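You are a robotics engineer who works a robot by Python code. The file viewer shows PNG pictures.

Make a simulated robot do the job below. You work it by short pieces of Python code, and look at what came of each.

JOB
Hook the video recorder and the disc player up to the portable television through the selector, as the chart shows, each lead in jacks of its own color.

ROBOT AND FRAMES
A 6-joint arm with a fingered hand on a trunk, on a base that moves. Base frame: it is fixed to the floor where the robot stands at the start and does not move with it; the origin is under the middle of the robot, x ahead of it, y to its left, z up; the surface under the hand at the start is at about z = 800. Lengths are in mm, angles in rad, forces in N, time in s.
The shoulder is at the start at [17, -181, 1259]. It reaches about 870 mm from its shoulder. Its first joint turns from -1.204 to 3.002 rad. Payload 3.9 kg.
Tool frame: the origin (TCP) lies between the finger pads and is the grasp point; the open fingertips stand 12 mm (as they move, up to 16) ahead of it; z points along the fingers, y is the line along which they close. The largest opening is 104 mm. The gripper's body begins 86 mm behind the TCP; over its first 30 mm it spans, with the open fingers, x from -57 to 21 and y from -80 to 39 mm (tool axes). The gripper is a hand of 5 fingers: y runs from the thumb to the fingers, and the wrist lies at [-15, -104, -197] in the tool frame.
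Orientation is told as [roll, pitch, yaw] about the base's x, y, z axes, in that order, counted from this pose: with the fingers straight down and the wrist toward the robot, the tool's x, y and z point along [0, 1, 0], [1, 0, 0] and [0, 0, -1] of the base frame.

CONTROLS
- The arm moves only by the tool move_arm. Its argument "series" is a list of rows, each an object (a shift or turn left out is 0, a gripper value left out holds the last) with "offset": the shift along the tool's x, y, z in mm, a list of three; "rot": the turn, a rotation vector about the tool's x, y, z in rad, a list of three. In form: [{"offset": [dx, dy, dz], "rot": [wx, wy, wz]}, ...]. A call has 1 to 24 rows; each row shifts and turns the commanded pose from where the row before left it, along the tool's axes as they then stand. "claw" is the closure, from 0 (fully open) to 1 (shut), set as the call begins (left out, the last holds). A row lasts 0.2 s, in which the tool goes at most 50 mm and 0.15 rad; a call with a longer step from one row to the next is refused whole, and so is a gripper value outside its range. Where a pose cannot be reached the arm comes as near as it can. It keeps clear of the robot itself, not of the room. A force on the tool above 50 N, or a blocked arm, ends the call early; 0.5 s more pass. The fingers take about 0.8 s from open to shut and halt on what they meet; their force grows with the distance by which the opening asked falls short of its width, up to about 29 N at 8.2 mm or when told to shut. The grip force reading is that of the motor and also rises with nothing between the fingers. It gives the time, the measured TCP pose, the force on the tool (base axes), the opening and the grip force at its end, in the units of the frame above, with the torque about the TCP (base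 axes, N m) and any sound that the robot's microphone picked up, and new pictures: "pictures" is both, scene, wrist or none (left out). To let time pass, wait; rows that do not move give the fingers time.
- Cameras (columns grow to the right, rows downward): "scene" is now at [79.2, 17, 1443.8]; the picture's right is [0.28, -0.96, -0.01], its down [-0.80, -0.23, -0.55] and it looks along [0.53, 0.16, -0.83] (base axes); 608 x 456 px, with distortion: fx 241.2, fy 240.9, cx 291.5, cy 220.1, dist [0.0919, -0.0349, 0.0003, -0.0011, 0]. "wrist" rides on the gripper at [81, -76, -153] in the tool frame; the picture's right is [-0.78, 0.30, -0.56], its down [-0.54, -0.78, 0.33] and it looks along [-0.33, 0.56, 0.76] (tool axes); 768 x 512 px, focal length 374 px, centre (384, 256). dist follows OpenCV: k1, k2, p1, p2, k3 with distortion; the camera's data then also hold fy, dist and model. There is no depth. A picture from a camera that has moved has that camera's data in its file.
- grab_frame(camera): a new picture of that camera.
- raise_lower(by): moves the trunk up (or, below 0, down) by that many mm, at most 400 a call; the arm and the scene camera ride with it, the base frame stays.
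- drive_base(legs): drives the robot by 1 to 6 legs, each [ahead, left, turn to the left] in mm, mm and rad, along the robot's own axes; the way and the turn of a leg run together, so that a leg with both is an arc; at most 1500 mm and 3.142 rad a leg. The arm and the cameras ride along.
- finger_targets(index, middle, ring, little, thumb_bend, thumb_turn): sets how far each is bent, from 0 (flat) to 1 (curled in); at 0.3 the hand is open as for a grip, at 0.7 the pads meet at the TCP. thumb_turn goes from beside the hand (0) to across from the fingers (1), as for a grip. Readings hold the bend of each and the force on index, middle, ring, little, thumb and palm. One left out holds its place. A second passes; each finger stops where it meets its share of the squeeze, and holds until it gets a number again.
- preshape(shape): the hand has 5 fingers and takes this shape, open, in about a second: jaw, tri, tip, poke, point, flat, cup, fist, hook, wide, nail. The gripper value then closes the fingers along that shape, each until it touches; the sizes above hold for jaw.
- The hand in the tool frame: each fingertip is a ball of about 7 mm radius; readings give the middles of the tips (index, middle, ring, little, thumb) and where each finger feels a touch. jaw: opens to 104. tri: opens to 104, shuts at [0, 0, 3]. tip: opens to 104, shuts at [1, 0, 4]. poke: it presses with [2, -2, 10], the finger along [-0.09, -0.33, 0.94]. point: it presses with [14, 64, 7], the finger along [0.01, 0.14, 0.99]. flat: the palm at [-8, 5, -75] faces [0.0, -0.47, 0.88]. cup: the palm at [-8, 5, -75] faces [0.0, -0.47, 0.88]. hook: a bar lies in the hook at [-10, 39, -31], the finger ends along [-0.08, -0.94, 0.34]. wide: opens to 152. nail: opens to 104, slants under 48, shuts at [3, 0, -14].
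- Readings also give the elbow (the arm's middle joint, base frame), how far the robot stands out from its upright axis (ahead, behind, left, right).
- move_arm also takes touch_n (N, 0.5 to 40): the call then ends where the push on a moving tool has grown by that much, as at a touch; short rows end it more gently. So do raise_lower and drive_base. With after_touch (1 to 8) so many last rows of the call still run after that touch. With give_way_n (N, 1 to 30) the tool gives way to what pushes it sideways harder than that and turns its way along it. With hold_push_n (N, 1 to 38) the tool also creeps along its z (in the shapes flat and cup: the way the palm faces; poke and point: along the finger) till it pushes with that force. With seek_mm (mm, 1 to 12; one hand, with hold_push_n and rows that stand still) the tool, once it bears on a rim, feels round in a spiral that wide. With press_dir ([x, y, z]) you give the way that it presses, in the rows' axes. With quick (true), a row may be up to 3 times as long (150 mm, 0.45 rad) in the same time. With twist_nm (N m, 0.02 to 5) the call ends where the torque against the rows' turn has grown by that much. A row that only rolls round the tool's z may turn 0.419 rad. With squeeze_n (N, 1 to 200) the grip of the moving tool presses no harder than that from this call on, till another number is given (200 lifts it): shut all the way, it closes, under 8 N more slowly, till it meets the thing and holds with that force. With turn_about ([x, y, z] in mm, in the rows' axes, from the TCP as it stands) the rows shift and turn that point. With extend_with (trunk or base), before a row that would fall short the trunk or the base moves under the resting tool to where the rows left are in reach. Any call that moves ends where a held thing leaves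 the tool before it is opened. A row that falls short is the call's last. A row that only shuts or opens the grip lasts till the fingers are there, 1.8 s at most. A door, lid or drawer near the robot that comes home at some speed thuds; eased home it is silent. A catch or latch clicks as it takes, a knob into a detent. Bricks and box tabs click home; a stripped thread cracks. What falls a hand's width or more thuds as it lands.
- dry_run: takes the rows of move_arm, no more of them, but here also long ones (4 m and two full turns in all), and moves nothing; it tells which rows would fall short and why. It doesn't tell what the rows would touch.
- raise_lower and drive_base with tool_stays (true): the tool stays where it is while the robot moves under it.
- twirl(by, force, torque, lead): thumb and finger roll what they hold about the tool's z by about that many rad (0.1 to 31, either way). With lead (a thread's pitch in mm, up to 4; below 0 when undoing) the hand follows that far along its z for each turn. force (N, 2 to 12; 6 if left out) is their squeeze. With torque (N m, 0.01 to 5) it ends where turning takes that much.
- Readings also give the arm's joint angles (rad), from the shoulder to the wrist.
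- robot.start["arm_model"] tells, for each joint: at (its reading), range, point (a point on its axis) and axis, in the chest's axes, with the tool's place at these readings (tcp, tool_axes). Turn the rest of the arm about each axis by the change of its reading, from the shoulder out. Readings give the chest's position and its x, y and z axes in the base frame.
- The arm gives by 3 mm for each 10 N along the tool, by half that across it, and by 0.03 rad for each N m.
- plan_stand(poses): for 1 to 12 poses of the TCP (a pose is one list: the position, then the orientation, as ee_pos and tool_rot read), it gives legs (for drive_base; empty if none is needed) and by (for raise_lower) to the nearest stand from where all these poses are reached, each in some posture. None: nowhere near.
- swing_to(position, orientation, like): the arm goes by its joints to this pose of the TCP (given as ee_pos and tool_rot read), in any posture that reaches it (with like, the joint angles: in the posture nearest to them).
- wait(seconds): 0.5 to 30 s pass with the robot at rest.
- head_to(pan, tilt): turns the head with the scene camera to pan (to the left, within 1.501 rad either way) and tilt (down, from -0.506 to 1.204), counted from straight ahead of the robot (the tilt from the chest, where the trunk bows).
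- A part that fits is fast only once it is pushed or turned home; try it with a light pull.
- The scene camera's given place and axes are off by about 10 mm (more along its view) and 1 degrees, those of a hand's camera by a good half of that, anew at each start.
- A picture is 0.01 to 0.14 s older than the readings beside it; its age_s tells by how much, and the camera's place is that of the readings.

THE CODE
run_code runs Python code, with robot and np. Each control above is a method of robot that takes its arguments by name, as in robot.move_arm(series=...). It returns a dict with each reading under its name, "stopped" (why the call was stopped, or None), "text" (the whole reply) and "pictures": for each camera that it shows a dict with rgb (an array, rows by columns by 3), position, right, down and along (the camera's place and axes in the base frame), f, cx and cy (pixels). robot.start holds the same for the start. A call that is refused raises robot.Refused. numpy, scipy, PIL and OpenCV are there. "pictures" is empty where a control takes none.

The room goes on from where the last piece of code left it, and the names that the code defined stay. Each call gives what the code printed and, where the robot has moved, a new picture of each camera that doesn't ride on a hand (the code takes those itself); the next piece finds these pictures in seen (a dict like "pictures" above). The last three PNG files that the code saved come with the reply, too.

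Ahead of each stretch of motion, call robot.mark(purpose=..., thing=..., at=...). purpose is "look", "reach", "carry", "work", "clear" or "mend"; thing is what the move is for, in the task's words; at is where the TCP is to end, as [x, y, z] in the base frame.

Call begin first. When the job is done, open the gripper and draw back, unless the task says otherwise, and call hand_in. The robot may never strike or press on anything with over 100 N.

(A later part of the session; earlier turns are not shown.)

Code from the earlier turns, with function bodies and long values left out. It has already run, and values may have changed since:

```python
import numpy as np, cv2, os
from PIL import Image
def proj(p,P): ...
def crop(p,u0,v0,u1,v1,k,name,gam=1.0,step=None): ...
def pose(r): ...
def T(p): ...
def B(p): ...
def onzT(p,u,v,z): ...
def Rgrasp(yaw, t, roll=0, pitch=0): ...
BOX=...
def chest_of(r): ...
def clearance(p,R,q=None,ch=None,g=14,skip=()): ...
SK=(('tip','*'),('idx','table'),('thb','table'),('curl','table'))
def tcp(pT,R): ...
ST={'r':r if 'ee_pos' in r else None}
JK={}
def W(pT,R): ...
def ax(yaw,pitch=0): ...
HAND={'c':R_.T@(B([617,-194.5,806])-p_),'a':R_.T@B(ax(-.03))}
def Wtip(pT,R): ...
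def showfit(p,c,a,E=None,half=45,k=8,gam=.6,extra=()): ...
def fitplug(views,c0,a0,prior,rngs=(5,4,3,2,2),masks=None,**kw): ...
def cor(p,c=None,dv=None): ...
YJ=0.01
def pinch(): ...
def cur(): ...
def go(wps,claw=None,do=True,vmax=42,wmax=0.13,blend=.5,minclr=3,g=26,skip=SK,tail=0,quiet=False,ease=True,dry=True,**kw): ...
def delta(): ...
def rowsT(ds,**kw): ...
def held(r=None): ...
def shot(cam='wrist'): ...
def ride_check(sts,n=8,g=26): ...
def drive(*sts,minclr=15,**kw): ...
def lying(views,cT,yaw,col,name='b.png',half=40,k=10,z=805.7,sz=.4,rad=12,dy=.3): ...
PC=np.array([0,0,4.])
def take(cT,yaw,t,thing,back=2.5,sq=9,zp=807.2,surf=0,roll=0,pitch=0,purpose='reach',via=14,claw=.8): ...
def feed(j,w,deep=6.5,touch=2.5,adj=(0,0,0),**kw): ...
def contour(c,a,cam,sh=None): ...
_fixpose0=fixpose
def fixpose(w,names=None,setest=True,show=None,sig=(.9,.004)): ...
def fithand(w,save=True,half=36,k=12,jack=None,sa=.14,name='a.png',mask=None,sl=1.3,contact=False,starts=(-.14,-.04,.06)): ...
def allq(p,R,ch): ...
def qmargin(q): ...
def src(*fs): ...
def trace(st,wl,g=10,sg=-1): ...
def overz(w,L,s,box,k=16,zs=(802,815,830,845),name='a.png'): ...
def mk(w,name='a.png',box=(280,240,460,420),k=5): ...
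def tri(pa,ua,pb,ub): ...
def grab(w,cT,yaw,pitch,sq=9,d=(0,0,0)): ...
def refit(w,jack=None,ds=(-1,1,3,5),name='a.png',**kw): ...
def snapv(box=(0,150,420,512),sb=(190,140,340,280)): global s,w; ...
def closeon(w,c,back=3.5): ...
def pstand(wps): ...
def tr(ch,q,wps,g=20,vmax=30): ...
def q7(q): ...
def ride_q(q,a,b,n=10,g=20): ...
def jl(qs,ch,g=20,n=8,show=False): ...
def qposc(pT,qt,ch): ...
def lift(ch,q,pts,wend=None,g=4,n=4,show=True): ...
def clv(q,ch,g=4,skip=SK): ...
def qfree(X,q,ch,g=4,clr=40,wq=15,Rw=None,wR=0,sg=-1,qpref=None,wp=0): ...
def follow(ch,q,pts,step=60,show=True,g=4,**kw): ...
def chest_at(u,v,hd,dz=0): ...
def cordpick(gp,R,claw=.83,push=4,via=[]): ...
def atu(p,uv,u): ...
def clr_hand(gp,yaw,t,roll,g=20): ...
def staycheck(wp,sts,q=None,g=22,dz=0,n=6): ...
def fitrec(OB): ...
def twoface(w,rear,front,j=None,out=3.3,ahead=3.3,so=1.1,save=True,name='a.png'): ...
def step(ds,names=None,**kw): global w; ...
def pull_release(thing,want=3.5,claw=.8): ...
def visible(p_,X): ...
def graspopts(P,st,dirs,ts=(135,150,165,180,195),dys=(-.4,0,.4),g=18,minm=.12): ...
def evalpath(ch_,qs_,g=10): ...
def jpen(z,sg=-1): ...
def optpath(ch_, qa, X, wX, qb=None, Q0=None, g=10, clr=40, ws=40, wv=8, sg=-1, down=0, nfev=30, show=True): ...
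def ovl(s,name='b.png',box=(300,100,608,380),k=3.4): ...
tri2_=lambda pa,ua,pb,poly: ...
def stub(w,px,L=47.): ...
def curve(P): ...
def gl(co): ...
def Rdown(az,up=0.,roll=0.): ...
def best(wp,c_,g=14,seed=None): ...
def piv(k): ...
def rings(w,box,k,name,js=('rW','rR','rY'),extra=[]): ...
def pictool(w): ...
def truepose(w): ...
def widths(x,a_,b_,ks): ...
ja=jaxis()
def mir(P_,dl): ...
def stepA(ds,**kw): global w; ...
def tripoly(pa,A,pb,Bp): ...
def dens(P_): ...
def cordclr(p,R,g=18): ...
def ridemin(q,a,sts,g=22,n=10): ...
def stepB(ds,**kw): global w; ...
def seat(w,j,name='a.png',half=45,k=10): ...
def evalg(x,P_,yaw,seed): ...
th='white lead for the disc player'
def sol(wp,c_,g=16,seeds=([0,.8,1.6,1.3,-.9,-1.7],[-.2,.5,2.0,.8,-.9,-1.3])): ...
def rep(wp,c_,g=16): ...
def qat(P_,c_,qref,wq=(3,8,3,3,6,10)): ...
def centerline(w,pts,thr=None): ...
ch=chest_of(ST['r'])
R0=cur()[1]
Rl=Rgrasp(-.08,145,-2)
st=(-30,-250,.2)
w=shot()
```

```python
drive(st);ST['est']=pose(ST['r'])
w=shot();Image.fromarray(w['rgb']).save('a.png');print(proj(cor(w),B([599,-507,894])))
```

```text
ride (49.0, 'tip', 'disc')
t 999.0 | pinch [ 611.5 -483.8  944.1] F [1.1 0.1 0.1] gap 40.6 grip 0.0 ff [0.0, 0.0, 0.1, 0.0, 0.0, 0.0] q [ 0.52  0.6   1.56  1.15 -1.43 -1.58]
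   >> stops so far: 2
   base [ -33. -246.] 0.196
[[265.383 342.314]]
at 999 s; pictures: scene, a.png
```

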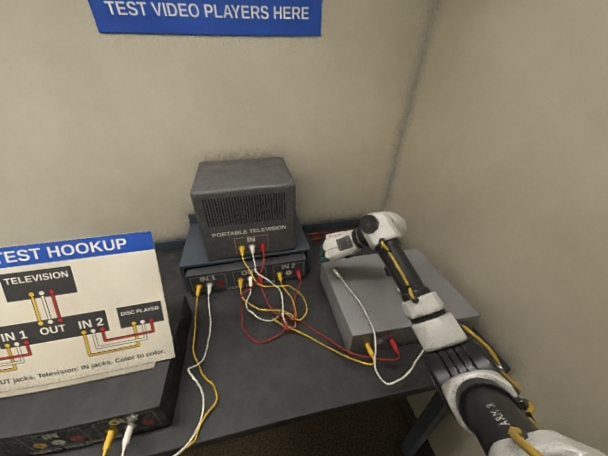

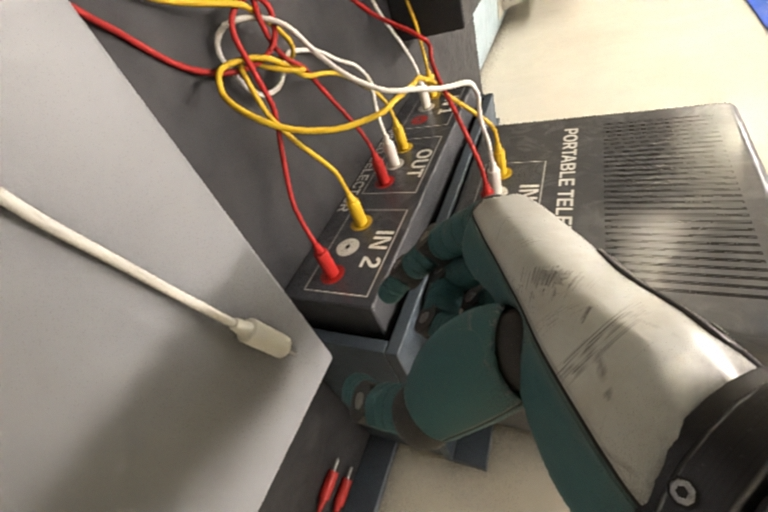

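```python
fixpose(w,names=['i2W'],setest=False,sig=(2,.005))
print(w.get('dv'),T(truepose(w)[0]-pose(w['r'])[0]))
c,yaw=lying([w],[599,-507],.2,'W',z=894.2,name='a.png')
print([onzT(w,*x_,888.5).round(1) for x_ in [(332,358),(260,512),(70,0)]])
s=shot('scene');print(tripoly(w,[(237,326),(265,339),(290,350)],s,[(345,281),(340,276),(333,268),(330,264)]))
```

```text
fixpose {'i2W': 28} med 0.5 tcp shift [ 0.2  1.5 -0.3] vs est [ 0.2  1.5 -0.3]
[ 0.093 -1.104  0.16   0.002  0.     0.   ] [ 0.245  1.549 -0.349]
lying [ 595.9 -504.6  894.4] yaw 0.267 pitch 0.027 n [51]
[array([ 665.9, -476.4,  888.5]), array([ 668.3, -568.8,  888.5]), array([ 452.6, -475.3,  888.5])]
[[ 572. -513.  900.    0.]
 [ 591. -507.  900.    0.]
 [ 610. -502.  900.    0.]]
at 999 s; pictures: a.png
```

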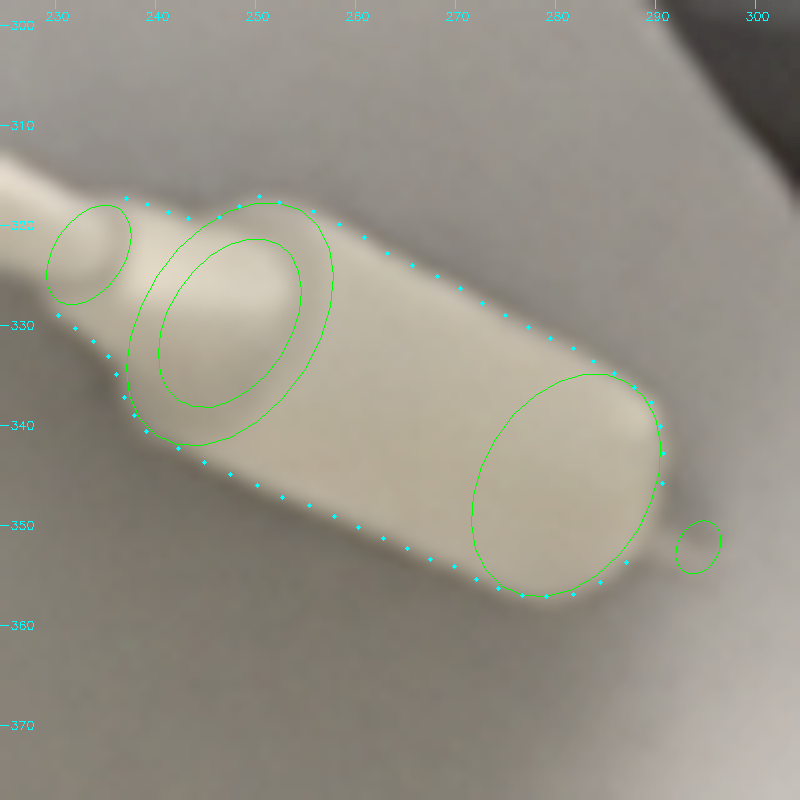

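```python
w0=w;Rg=Rgrasp(yaw,134);gp=c-2.8*ax(yaw)
go([W([gp[0],gp[1],921],Rg)],claw=.8,g=20)
w=shot();fixpose(w,names=['i2W'],setest=False,sig=(2,.005))
c,yaw=lying([w],c,yaw,'W',z=896,name='a.png')
c2,yaw2=lying([w,w0],c,yaw,'W',z=896,sz=5,name='b.png')
print(T(truepose(w)[0]-cur()[0]))
```

```text
rows 4 ik err 0.0 jump 0.15 q end [ 0.38  0.76  0.    1.5   1.52 -1.26 -1.98] [(34.0, 'idx', 'disc', 3), (96.0, 'idx', 'sel', 0), (105.0, 'idx', 'shelf', 0), (119.0, 'cam', 'p_dR', 3)]
t 1000.3 | pinch [ 591.  -506.2  921.9] F [ 0.3 -0.5  1.7] gap 20.9 grip 0.1 ff [0.0, 0.0, 0.0, 0.0, 0.0, 0.0] q [ 0.37  0.76  1.52  1.52 -1.25 -1.96]
   >> stops so far: 2
fixpose {'i2W': 14} med 0.5 tcp shift [ 1.5  1.  -0.1] vs est [0.5 0.6 0.4]
lying [ 594.4 -501.7  896.1] yaw 0.039 pitch -0.017 n [19]
lying [ 593.1 -506.1  898.9] yaw 0.281 pitch -0.139 n [21, 26]
[0.482 0.588 0.359]
at 1000 s; pictures: scene, a.png, b.png
```

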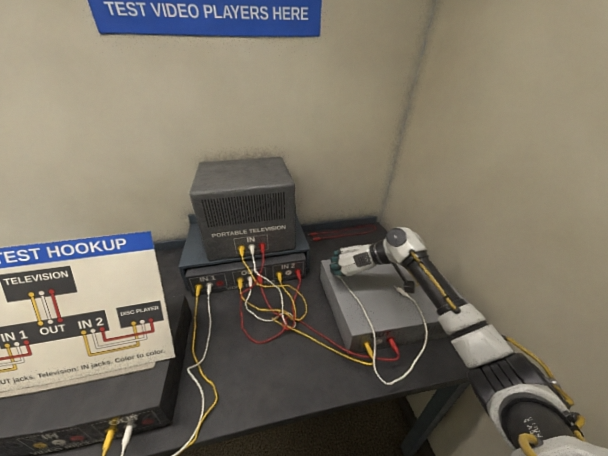

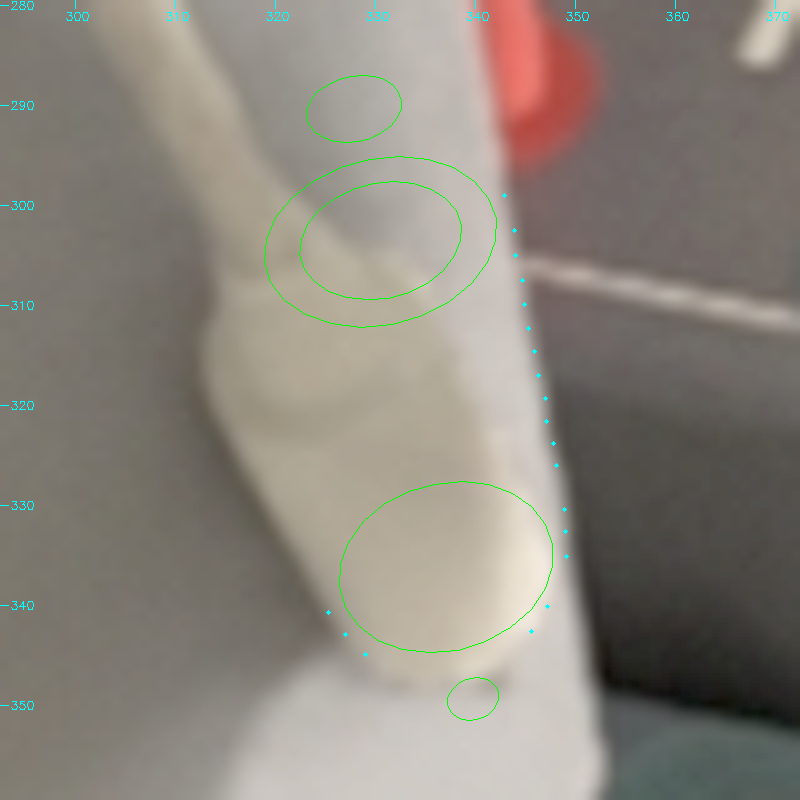

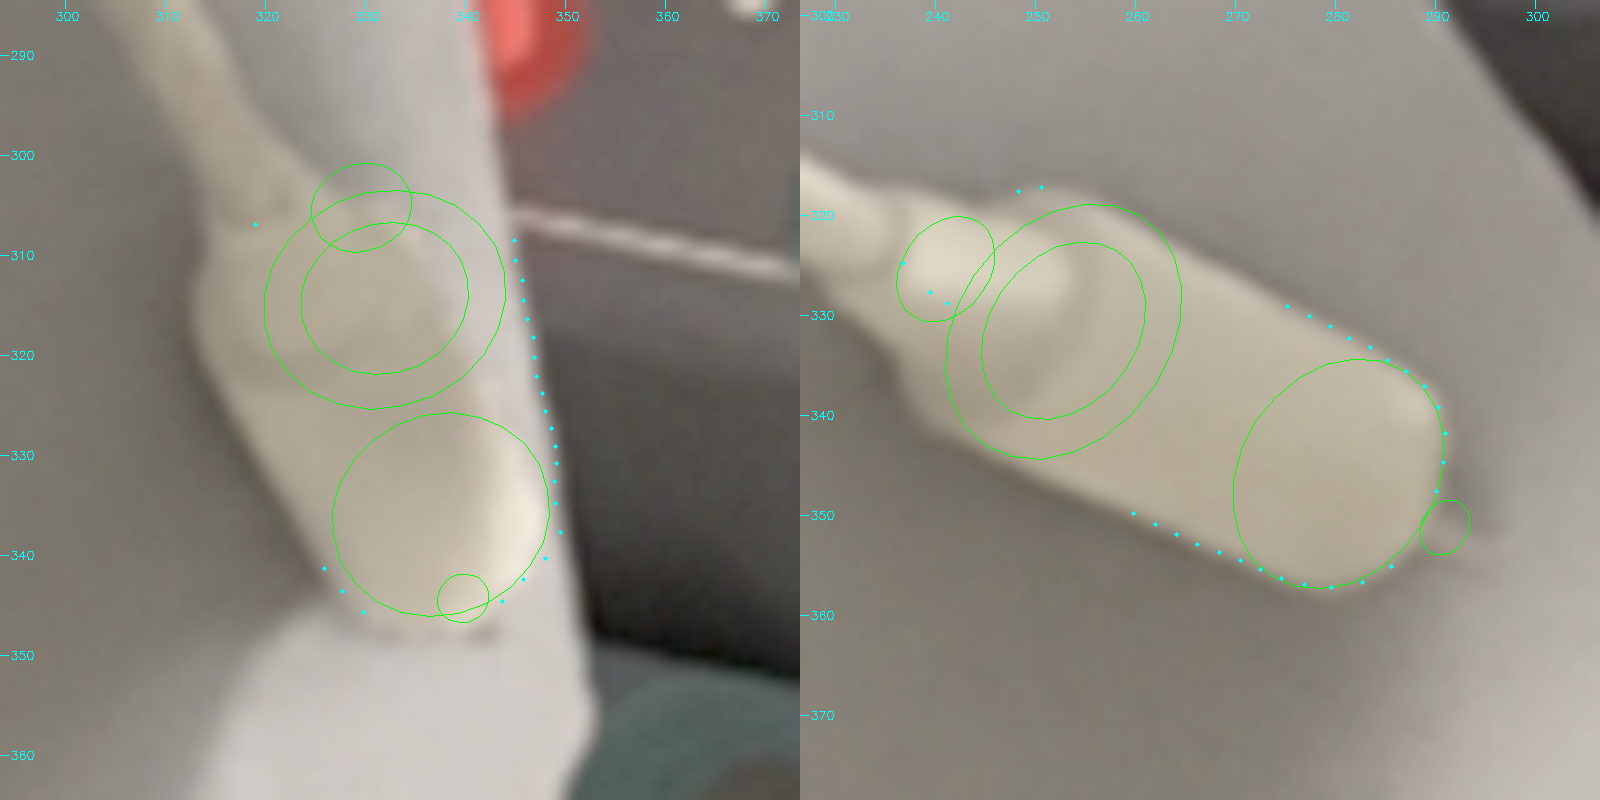

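```python
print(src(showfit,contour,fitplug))
ims=[]
for z_ in(892,894.5,897,899.5):
    c_,y_=lying([w0],onzT(w0,265,338,z_),.267,'W',z=z_,name=None,rad=3,dy=.05);a_=B(ax(y_,ST['pitch']))
    ims.append(showfit(w,B(c_),a_,(np.zeros((0,2)),np.zeros((0,2)),np.zeros(0)),32,7))
Image.fromarray(np.hstack(ims)).save('a.png')
```

```text
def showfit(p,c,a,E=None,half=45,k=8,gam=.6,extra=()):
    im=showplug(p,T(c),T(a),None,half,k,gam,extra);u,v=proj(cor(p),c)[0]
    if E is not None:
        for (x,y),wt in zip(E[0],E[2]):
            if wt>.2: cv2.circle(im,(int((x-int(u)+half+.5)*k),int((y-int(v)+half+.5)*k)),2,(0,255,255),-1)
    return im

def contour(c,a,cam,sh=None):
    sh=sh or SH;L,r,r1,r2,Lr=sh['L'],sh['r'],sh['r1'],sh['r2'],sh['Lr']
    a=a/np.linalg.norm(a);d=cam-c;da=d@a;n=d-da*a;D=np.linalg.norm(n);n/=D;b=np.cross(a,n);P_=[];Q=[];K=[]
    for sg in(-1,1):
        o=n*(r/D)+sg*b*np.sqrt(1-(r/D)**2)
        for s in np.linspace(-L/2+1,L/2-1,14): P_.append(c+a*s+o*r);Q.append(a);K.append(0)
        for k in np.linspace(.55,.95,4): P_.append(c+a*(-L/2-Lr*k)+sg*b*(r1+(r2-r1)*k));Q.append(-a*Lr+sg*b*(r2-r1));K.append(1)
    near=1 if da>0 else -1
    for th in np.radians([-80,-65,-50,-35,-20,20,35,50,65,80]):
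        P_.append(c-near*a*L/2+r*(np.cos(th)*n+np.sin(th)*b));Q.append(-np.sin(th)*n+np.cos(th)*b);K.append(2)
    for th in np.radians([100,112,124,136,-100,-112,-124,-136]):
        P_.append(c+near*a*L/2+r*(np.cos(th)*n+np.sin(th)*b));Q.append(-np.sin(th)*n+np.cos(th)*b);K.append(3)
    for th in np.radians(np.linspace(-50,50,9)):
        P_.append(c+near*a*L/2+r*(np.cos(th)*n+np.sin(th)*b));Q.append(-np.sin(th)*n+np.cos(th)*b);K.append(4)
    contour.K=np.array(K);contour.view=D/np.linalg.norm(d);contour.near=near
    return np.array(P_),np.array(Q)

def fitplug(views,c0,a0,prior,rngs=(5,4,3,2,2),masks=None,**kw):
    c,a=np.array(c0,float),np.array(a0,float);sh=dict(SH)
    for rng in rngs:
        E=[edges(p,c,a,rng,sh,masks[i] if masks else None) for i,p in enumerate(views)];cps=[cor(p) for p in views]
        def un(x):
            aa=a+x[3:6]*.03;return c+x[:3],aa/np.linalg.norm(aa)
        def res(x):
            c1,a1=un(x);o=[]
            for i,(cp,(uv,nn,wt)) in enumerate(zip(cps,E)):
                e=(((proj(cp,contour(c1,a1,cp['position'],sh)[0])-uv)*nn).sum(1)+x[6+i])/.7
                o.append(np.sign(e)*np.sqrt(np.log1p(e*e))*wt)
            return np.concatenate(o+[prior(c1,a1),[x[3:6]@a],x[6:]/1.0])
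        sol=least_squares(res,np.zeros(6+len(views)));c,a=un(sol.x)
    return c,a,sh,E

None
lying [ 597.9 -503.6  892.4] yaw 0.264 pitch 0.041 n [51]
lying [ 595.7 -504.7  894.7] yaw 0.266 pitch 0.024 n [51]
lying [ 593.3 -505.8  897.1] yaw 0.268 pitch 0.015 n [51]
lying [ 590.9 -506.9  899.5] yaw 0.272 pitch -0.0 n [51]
at 1000 s; pictures: a.png
```

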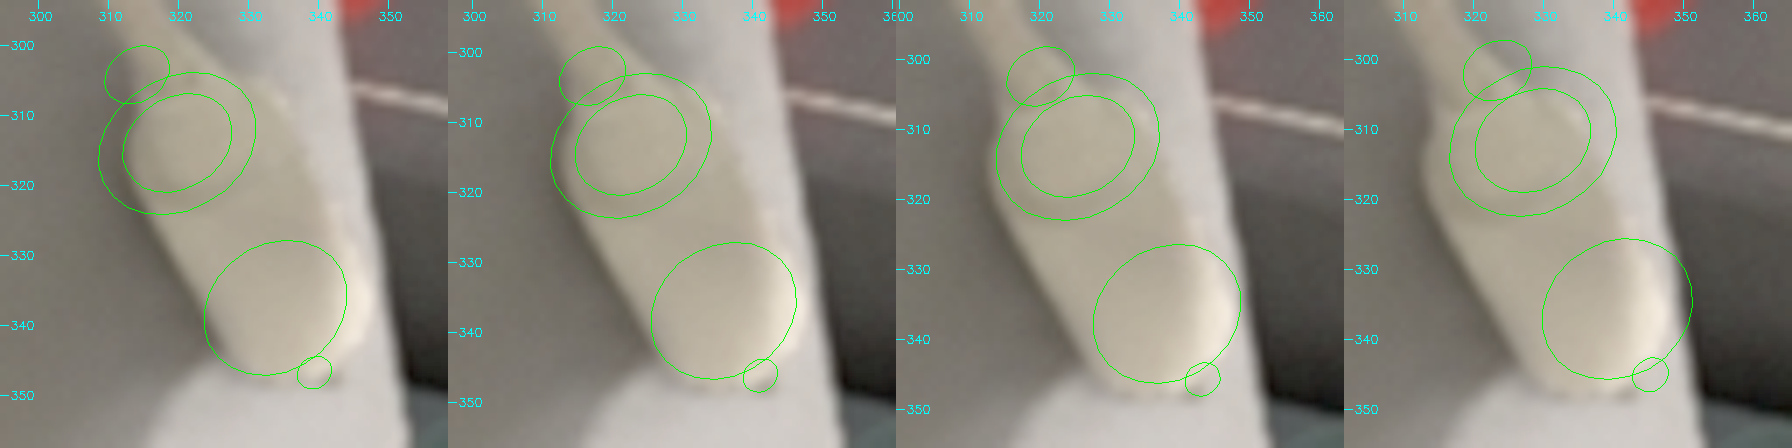

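```python
BOX['disc']=([385,-850,800],[666,-477,890.5])
c=np.array([594.3,-505.4,896.3]);yaw=.267;off=T(truepose(w)[0]-cur()[0])
take(c-off*[1,1,0],yaw,132.5,th,back=2.8,zp=807.3,via=10,surf=90.6)
w=shot();crop(w,320,280,430,390,8,'a.png',.8,step=10)
```

```text
t 1001.1 | pinch [ 591.7 -505.7  898.5] F [-0.8 -0.1  1.3] gap 20.8 grip 0.0 ff [0.0, 0.1, 0.0, 0.0, 0.7, 0.1] q [ 0.35  0.74  1.49  1.52 -1.21 -2.04]
   >> touch: [-, -, -, -, [3.6, -20.6, 11.9]]
   >> stops so far: 2
t 1002.1 | pinch [ 591.7 -505.9  898.8] F [1.  1.6 2.2] gap 6.2 grip 8.5 ff [10.6, 0.0, 0.0, 0.0, 7.1, 0.0] q [ 0.35  0.74  1.48  1.53 -1.21 -2.05]
   >> touch: [[2.3, 8.2, 7.4], -, -, -, [0.4, -5.4, 4.1]]
   >> stops so far: 2
hand [ 0.7 -0.6  8.5] [-0.68  0.    0.74] (3.5, 2.8)
at 1002 s; pictures: scene, a.png
```

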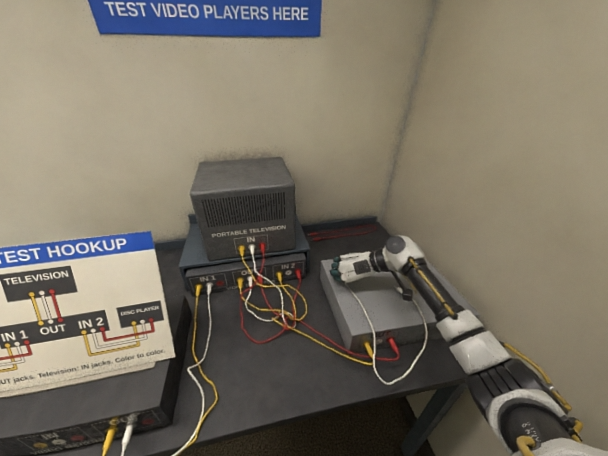

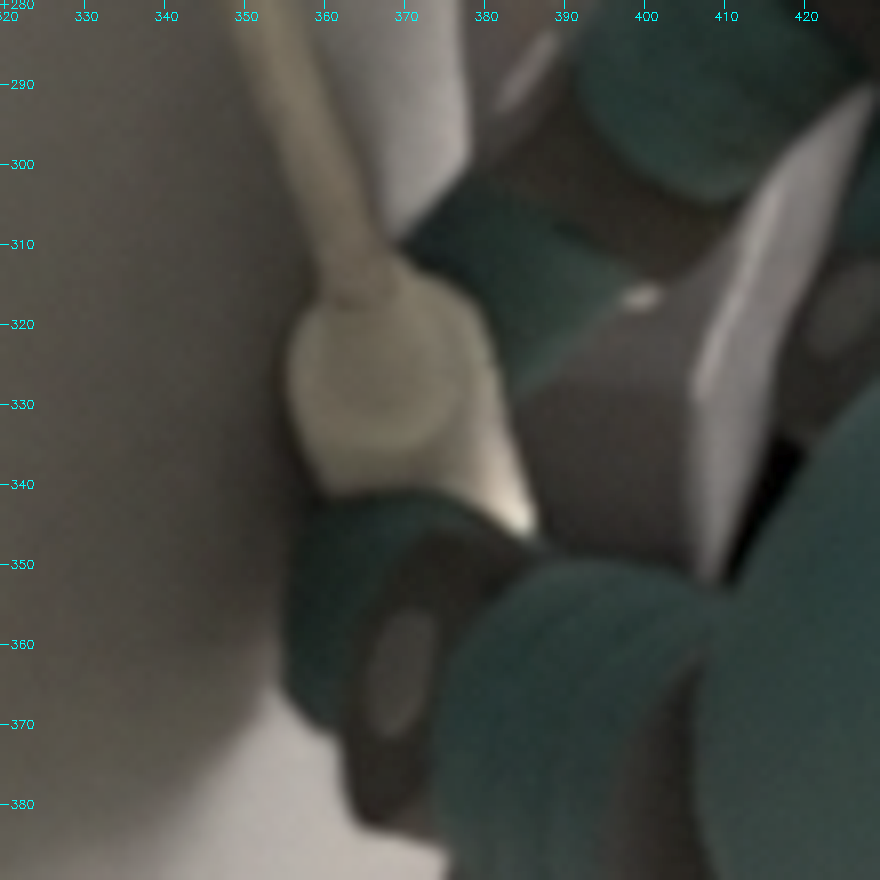

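```python
j='i2W';NM=['i2W']
robot.mark(purpose='carry',thing=th,at=Wtip(JK[j]-9*ja,Rgrasp(YJ,135,0))[0].tolist())
rowsT([[0,0,3],[0,1,6],[0,3,9],[0,5,8]]);print(held())
w=shot();fithand(w)
for rl in(0,10,20):
    wp=Wtip(JK[j]-9*ja,Rgrasp(YJ,135,rl));print(rl,rep(wp,chest_of(ST['r'])),cordclr(*wp),clearance(*wp,None,None,14,SK)[:4])
```

```text
t 1003.5 | pinch [ 591.5 -497.1  923.6] F [ 0.2 -0.1 -1.3] gap 5.0 grip 4.7 ff [4.6, 0.0, 0.1, 0.0, 4.6, 0.0] q [ 0.35  0.76  1.56  1.51 -1.22 -1.96]
   >> touch: [[1.3, 5.4, 5.1], -, -, -, [0.8, -5.0, 4.5]]
   >> stops so far: 2
True
   starts [(np.float64(26.0), [28.9, 7.5, -3.2]), (np.float64(25.2), [27.9, 8.8, -4.0]), (np.float64(24.0), [27.8, 8.9, -4.2])]
in hand c [-0.7 -1.   9.5] a [-0.675  0.022  0.737] out,ahead (3.2, 4.5) | yaw,pitch [16.6  0. ] n [21, 0, 2, 8, 0] 
0 ([0.44, 0.22, 1.44, 0.82, -1.09, -1.75], (61.0, 'palm', 'p_tvR')) (0, 'palm', 'tvY') [(8.0, 'idx', 'p_i2Y'), (11.0, 'cam', 'disc'), (12.0, 'thb', 'p_i2R'), (33.0, 'curl', 'sel')]
10 ([0.43, 0.3, 1.4, 1.08, -1.01, -1.79], (72.0, 'palm', 'p_tvR')) (7, 'palm', 'tvY') [(3.0, 'cam', 'disc'), (8.0, 'thb', 'p_i2R'), (11.0, 'idx', 'p_i2Y'), (33.0, 'curl', 'sel')]
20 ([0.43, 0.36, 1.32, 1.36, -0.96, -1.88], (102.0, 'elbow', 'p_dR')) (13, 'palm', 'tvY') [(-3.0, 'cam', 'disc'), (6.0, 'thb', 'p_i2R'), (15.0, 'idx', 'p_i2Y'), (32.0, 'curl', 'sel')]
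at 1003 s; pictures: scene, a.png
```

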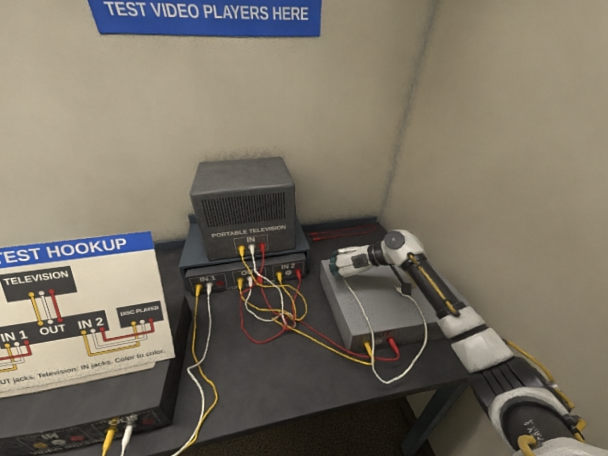

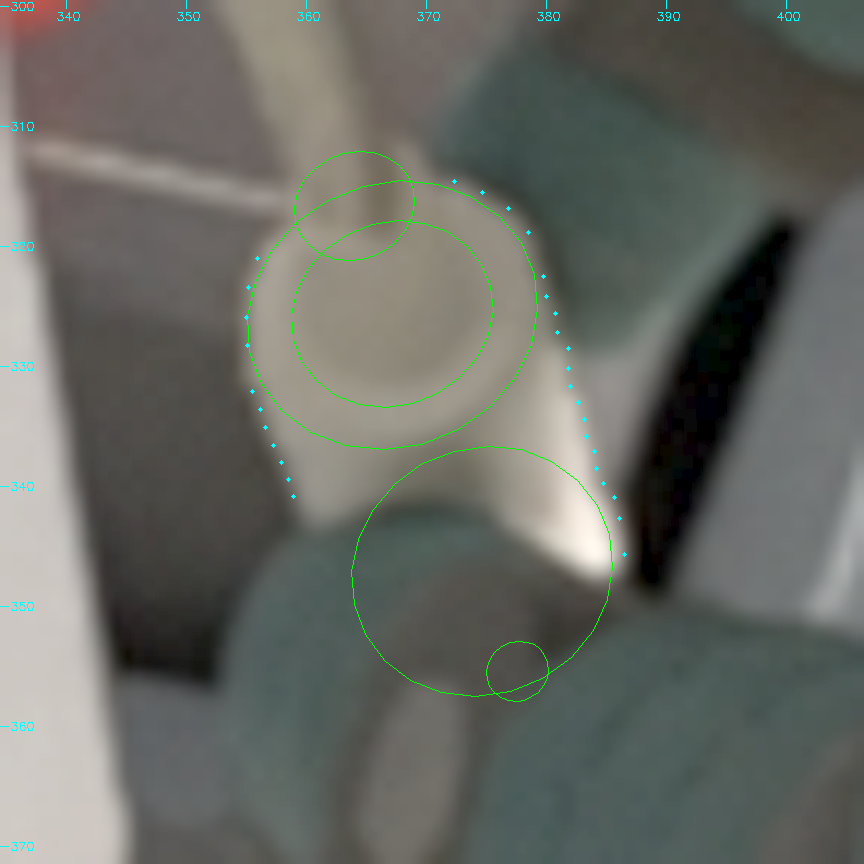

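```python
Rj=Rgrasp(YJ-.01,133.5,0);wp=Wtip(JK[j]-9*ja,Rj)
wps=[W([605,-420,918],Rgrasp(.12,133,0)),W([618,-366,885],Rgrasp(0.0,133.5,0)),Wtip(JK[j]-13*ja+[0,0,10],Rj),wp]
go(wps,vmax=22,g=14,minclr=3)
print(held());w=shot();fixpose(w,names=NM,sig=(2,.005),setest=False);fithand(w,jack=j);Image.fromarray(w['rgb']).save('b.png')
```

```text
rows 11 ik err 0.0 jump 0.11 q end [ 0.42  0.22  0.    1.46  0.81 -1.06 -1.76] [(7.0, 'idx', 'p_i2Y', 10), (11.0, 'thb', 'p_i2R', 10), (13.0, 'cam', 'disc', 9), (69.0, 'thb', 'sel', 5)]
t 1006.1 | pinch [ 638.2 -360.   845.7] F [0.1 0.2 0.2] gap 6.2 grip 4.0 ff [4.9, 0.1, 0.1, 0.0, 5.2, 0.0] q [ 0.42  0.21  1.46  0.8  -1.06 -1.75]
   >> touch: [[1.3, 4.6, 4.6], -, -, -, [0.9, -7.0, 3.9]]
   >> stops so far: 2
True
fixpose: no rings
   starts [(np.float64(22.0), [-7.4, 2.0, 0.4]), (np.float64(21.6), [-7.3, 2.0, 0.3]), (np.float64(21.9), [-7.4, 2.2, 0.3])]
in hand c [-1.1 -0.4 10.7] a [-0.678  0.054  0.733] out,ahead (3.7, 5.6) | yaw,pitch [ 2.9 -0.9] n [15, 0, 2, 8, 0] ('tip-jack', array([-7.4,  2. ,  0.4]))
at 1006 s; pictures: scene, a.png, b.png
```

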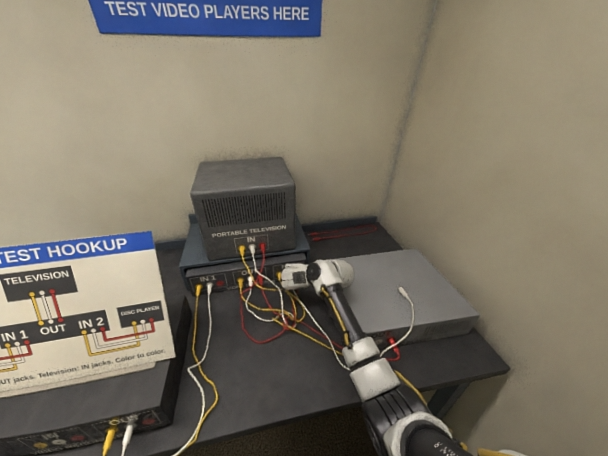

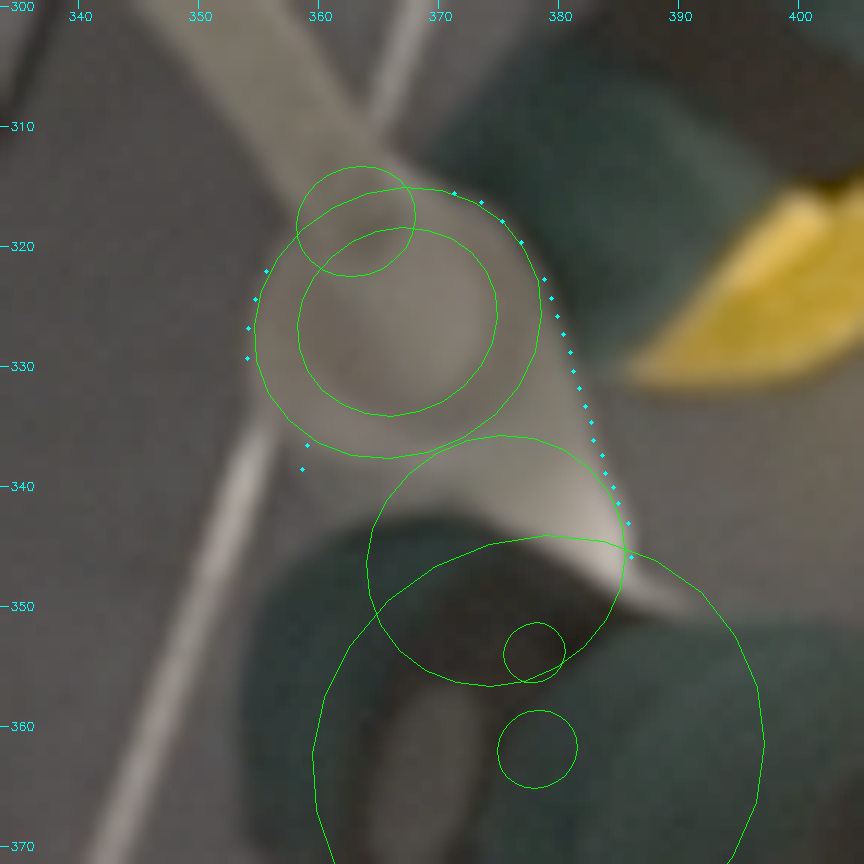

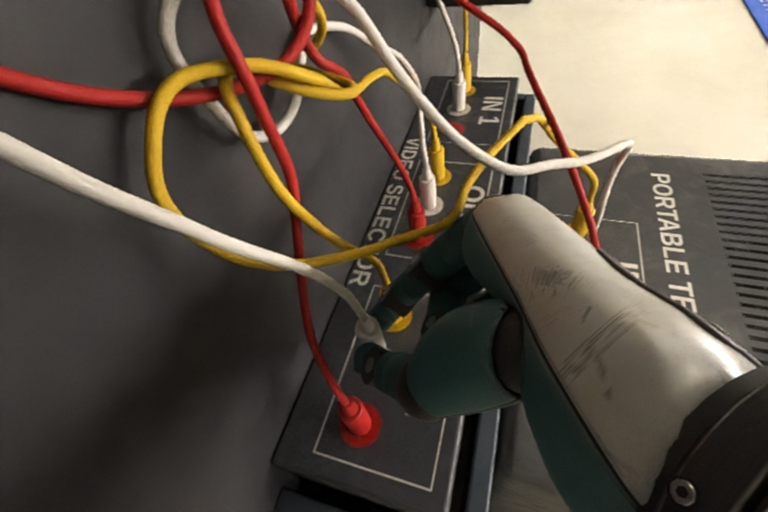

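```python
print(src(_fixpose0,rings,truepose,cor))
NM=['i2R','i2Y']
fixpose(w,names=NM,sig=(2,.005),setest=False);fithand(w,jack=j);seat(w,'i2R','b.png')
```

```text
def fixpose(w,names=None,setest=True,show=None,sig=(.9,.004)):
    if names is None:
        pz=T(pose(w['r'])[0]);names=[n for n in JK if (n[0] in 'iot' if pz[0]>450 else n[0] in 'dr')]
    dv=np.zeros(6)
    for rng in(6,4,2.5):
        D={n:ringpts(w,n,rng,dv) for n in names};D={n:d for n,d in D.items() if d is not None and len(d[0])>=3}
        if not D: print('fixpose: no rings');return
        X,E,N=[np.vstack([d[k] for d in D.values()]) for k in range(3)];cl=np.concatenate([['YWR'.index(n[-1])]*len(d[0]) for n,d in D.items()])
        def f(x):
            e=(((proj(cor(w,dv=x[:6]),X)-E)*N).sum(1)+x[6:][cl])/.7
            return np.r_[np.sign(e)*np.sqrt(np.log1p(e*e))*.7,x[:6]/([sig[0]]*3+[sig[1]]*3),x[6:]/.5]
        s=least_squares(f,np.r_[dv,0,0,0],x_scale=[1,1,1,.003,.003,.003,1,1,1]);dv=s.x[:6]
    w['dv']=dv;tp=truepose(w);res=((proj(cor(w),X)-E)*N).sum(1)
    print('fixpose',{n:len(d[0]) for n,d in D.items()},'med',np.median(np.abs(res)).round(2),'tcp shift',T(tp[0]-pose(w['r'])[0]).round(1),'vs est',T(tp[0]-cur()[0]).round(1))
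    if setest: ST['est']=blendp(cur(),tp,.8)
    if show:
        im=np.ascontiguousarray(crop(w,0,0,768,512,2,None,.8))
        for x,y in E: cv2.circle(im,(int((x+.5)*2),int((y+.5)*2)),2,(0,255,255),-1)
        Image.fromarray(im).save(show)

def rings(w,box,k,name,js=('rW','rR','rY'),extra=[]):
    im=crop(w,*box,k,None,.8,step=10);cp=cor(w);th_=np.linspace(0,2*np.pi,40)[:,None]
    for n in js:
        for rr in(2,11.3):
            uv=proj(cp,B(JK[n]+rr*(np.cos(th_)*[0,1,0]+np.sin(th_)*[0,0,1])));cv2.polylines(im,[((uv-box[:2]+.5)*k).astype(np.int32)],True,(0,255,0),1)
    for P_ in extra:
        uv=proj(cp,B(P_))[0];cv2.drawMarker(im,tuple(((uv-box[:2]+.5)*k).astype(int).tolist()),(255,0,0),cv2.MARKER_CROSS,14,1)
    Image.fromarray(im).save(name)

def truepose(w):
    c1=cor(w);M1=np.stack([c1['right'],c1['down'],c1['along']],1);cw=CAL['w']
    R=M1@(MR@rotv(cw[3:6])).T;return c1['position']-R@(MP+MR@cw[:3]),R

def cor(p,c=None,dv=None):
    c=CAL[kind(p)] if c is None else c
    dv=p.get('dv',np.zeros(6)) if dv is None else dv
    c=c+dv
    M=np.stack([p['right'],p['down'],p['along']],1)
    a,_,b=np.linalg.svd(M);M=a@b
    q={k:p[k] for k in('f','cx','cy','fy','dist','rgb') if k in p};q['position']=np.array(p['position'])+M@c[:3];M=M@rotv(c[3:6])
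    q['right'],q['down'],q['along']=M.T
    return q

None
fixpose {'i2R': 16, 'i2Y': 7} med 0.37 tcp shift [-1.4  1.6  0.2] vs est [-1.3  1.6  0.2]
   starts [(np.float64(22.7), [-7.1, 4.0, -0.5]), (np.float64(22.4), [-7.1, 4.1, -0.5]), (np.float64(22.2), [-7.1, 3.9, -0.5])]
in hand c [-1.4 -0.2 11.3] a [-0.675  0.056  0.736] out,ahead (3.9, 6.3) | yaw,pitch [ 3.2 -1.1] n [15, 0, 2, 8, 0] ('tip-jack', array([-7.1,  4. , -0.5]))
at 1006 s; pictures: a.png, b.png
```

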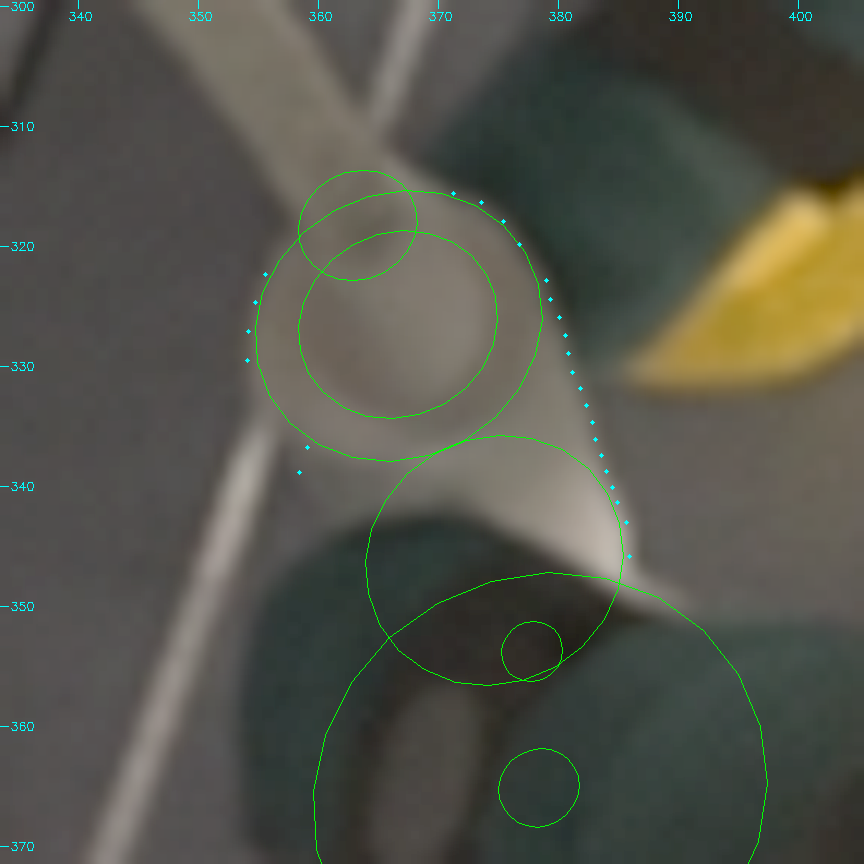

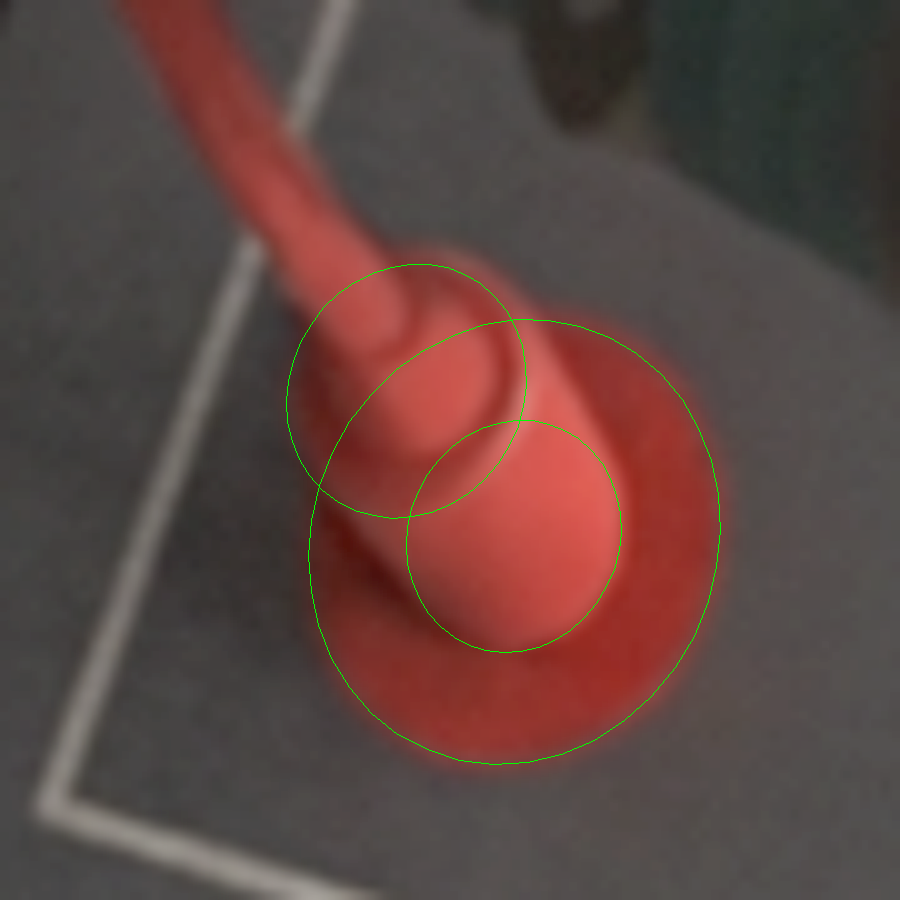

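```python
HAND['c']=HAND['c']-HAND['a']*(delta()[1]-3.2);fithand(w,jack=j,sl=.6,starts=(-.1,-.03,.04))
robot.mark(purpose='work',thing=th+', into IN 2 white',at=Wtip(JK[j]+9*ja,cur()[1])[0].tolist())
r=feed(j,w,adj=(0,0,.3),deep=7,touch=3)
if r['stopped']: ST['est']=pose(r)
w=shot();fixpose(w,names=NM,sig=(2,.005),setest=False);fithand(w,jack=j,sl=.6,name='b.png',save=False);pp,RR_=truepose(w);print('   d',(JK[j]-T(pp+RR_@PC)).round(1))
```

```text
starts [(np.float64(20.9), [-10.4, 6.1, -1.6]), (np.float64(20.4), [-10.3, 5.7, -1.4]), (np.float64(20.8), [-10.5, 6.2, -1.9])]
in hand c [ 0.5 -0.3  8.9] a [-0.627  0.143  0.766] out,ahead (3.4, 3.4) | yaw,pitch [ 8.2 -4.3] n [15, 0, 2, 8, 0] ('tip-jack', array([-10.4,   6.1,  -1.6]))
t 1007.9 | pinch [ 647.  -366.4  848.8] F [-1.2 -0.3  0.7] gap 4.3 grip 6.9 ff [7.3, 0.1, 0.1, 0.1, 7.5, 0.0] q [ 0.46  0.22  1.42  0.82 -1.06 -1.77]
   >> touch: [[0.5, 4.2, 5.5], -, -, -, [2.2, -8.4, 4.6]]
   >> stops so far: 2
   >> stopped in row 6: the force on the tool changed by as much as was asked; the commanded pose now lies on the row's line, as far along as the tool got
fixpose {'i2R': 12} med 0.23 tcp shift [-0.3  1.1 -1.4] vs est [-0.3  1.1 -1.4]
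   starts [(np.float64(15.7), [-0.1, -1.7, 0.4]), (np.float64(15.8), [-0.2, -1.4, 0.1]), (np.float64(15.8), [-0.1, -1.5, 0.3])]
in hand c [ 0.9 -0.9  9.7] a [-0.668  0.137  0.732] out,ahead (4.5, 3.5) | yaw,pitch [ 7.8 -1.2] n [14, 0, 1, 6, 0] ('tip-jack', array([-0.1, -1.5,  0.3]))
   d [28.8  4.1 -5.5]
at 1008 s; pictures: scene, a.png, b.png
```

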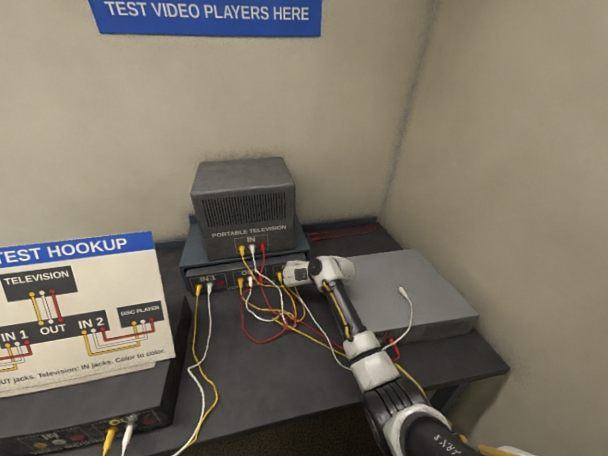

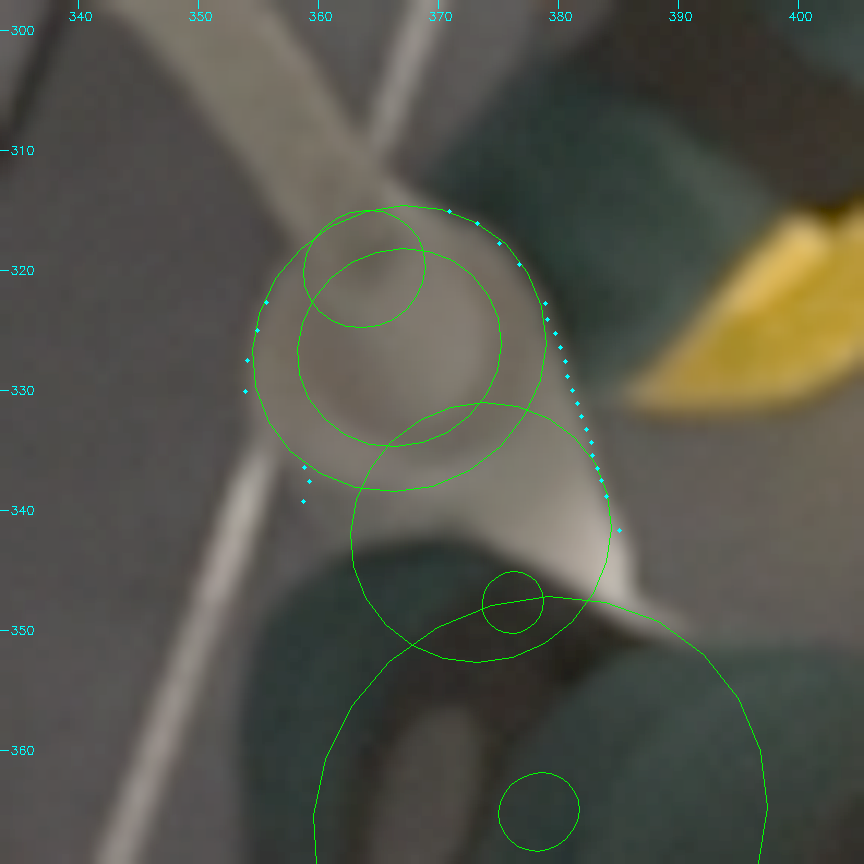

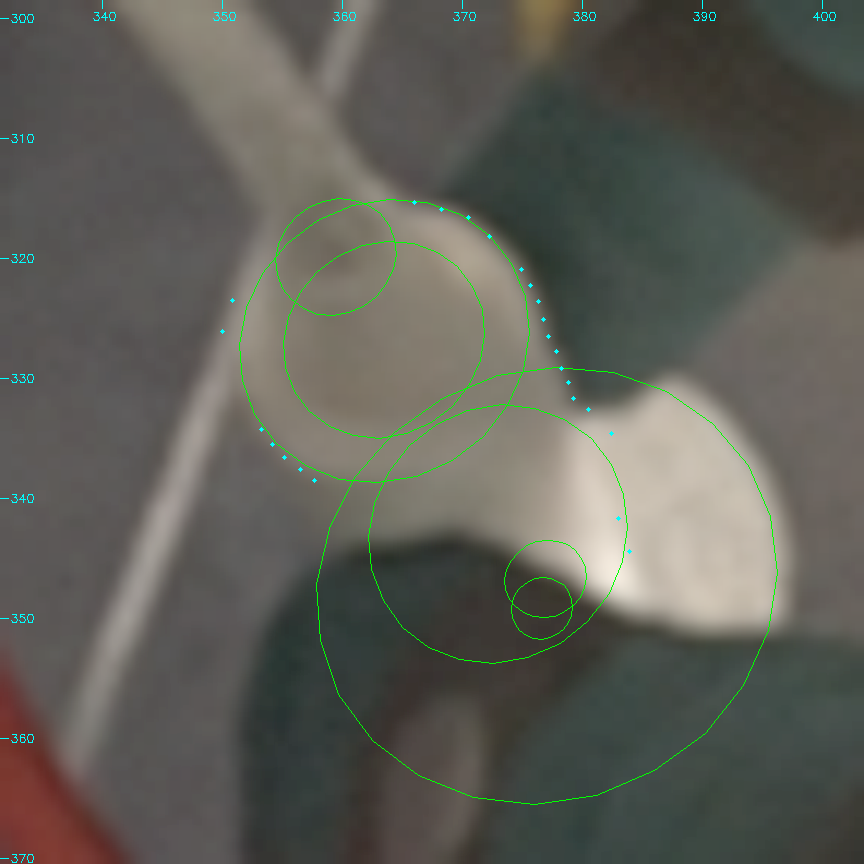

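```python
robot.mark(purpose='mend',thing=th+', line up with IN 2 white',at=(cur()[0]+B([-3,3,-.5])).tolist())
rowsT([[-2.5,0,0],[-.5,3,-.5],[0,0,0]])
HAND['a']=np.array([-.68,0,.735]);HAND['a']/=np.linalg.norm(HAND['a']);HAND['c']=np.array([.5,-.7,9.2])
w=shot();fixpose(w,names=NM,sig=(2,.005),setest=False);fithand(w,jack=j,sl=.8,sa=.05,starts=(-.06,0,.04),save=False);pp,RR_=truepose(w);print('   d',(JK[j]-T(pp+RR_@PC)).round(1))
im=crop(w,335,295,405,365,13,None,1,step=5).astype(float);im=np.clip((im-50)/(150-50),0,1)*255;Image.fromarray(im.astype(np.uint8)).save('b.png')
```

```text
t 1008.6 | pinch [ 644.9 -363.3  848. ] F [-1.   0.1  0.8] gap 3.2 grip 4.0 ff [4.7, 0.0, 0.1, 0.0, 4.7, 0.0] q [ 0.45  0.22  1.43  0.81 -1.06 -1.77]
   >> touch: [[0.9, 4.6, 5.0], -, -, -, [2.5, -6.2, 4.3]]
   >> stops so far: 2
fixpose {'i2R': 14} med 0.3 tcp shift [-0.8  1.3 -0.7] vs est [ 0.1  1.5 -1. ]
   starts [(np.float64(15.5), [-1.9, -0.9, 1.5]), (np.float64(15.4), [-1.9, -1.0, 1.5]), (np.float64(16.0), [-1.9, -1.0, 1.5])]
in hand c [ 0.3 -1.2 10. ] a [-0.702  0.042  0.711] out,ahead (4.4, 4.0) | yaw,pitch [2.3 1. ] n [13, 1, 1, 7, 0] ('tip-jack', array([-1.9, -1. ,  1.5]))
   d [31.4  0.8 -5.4]
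at 1009 s; pictures: scene, a.png, b.png
```

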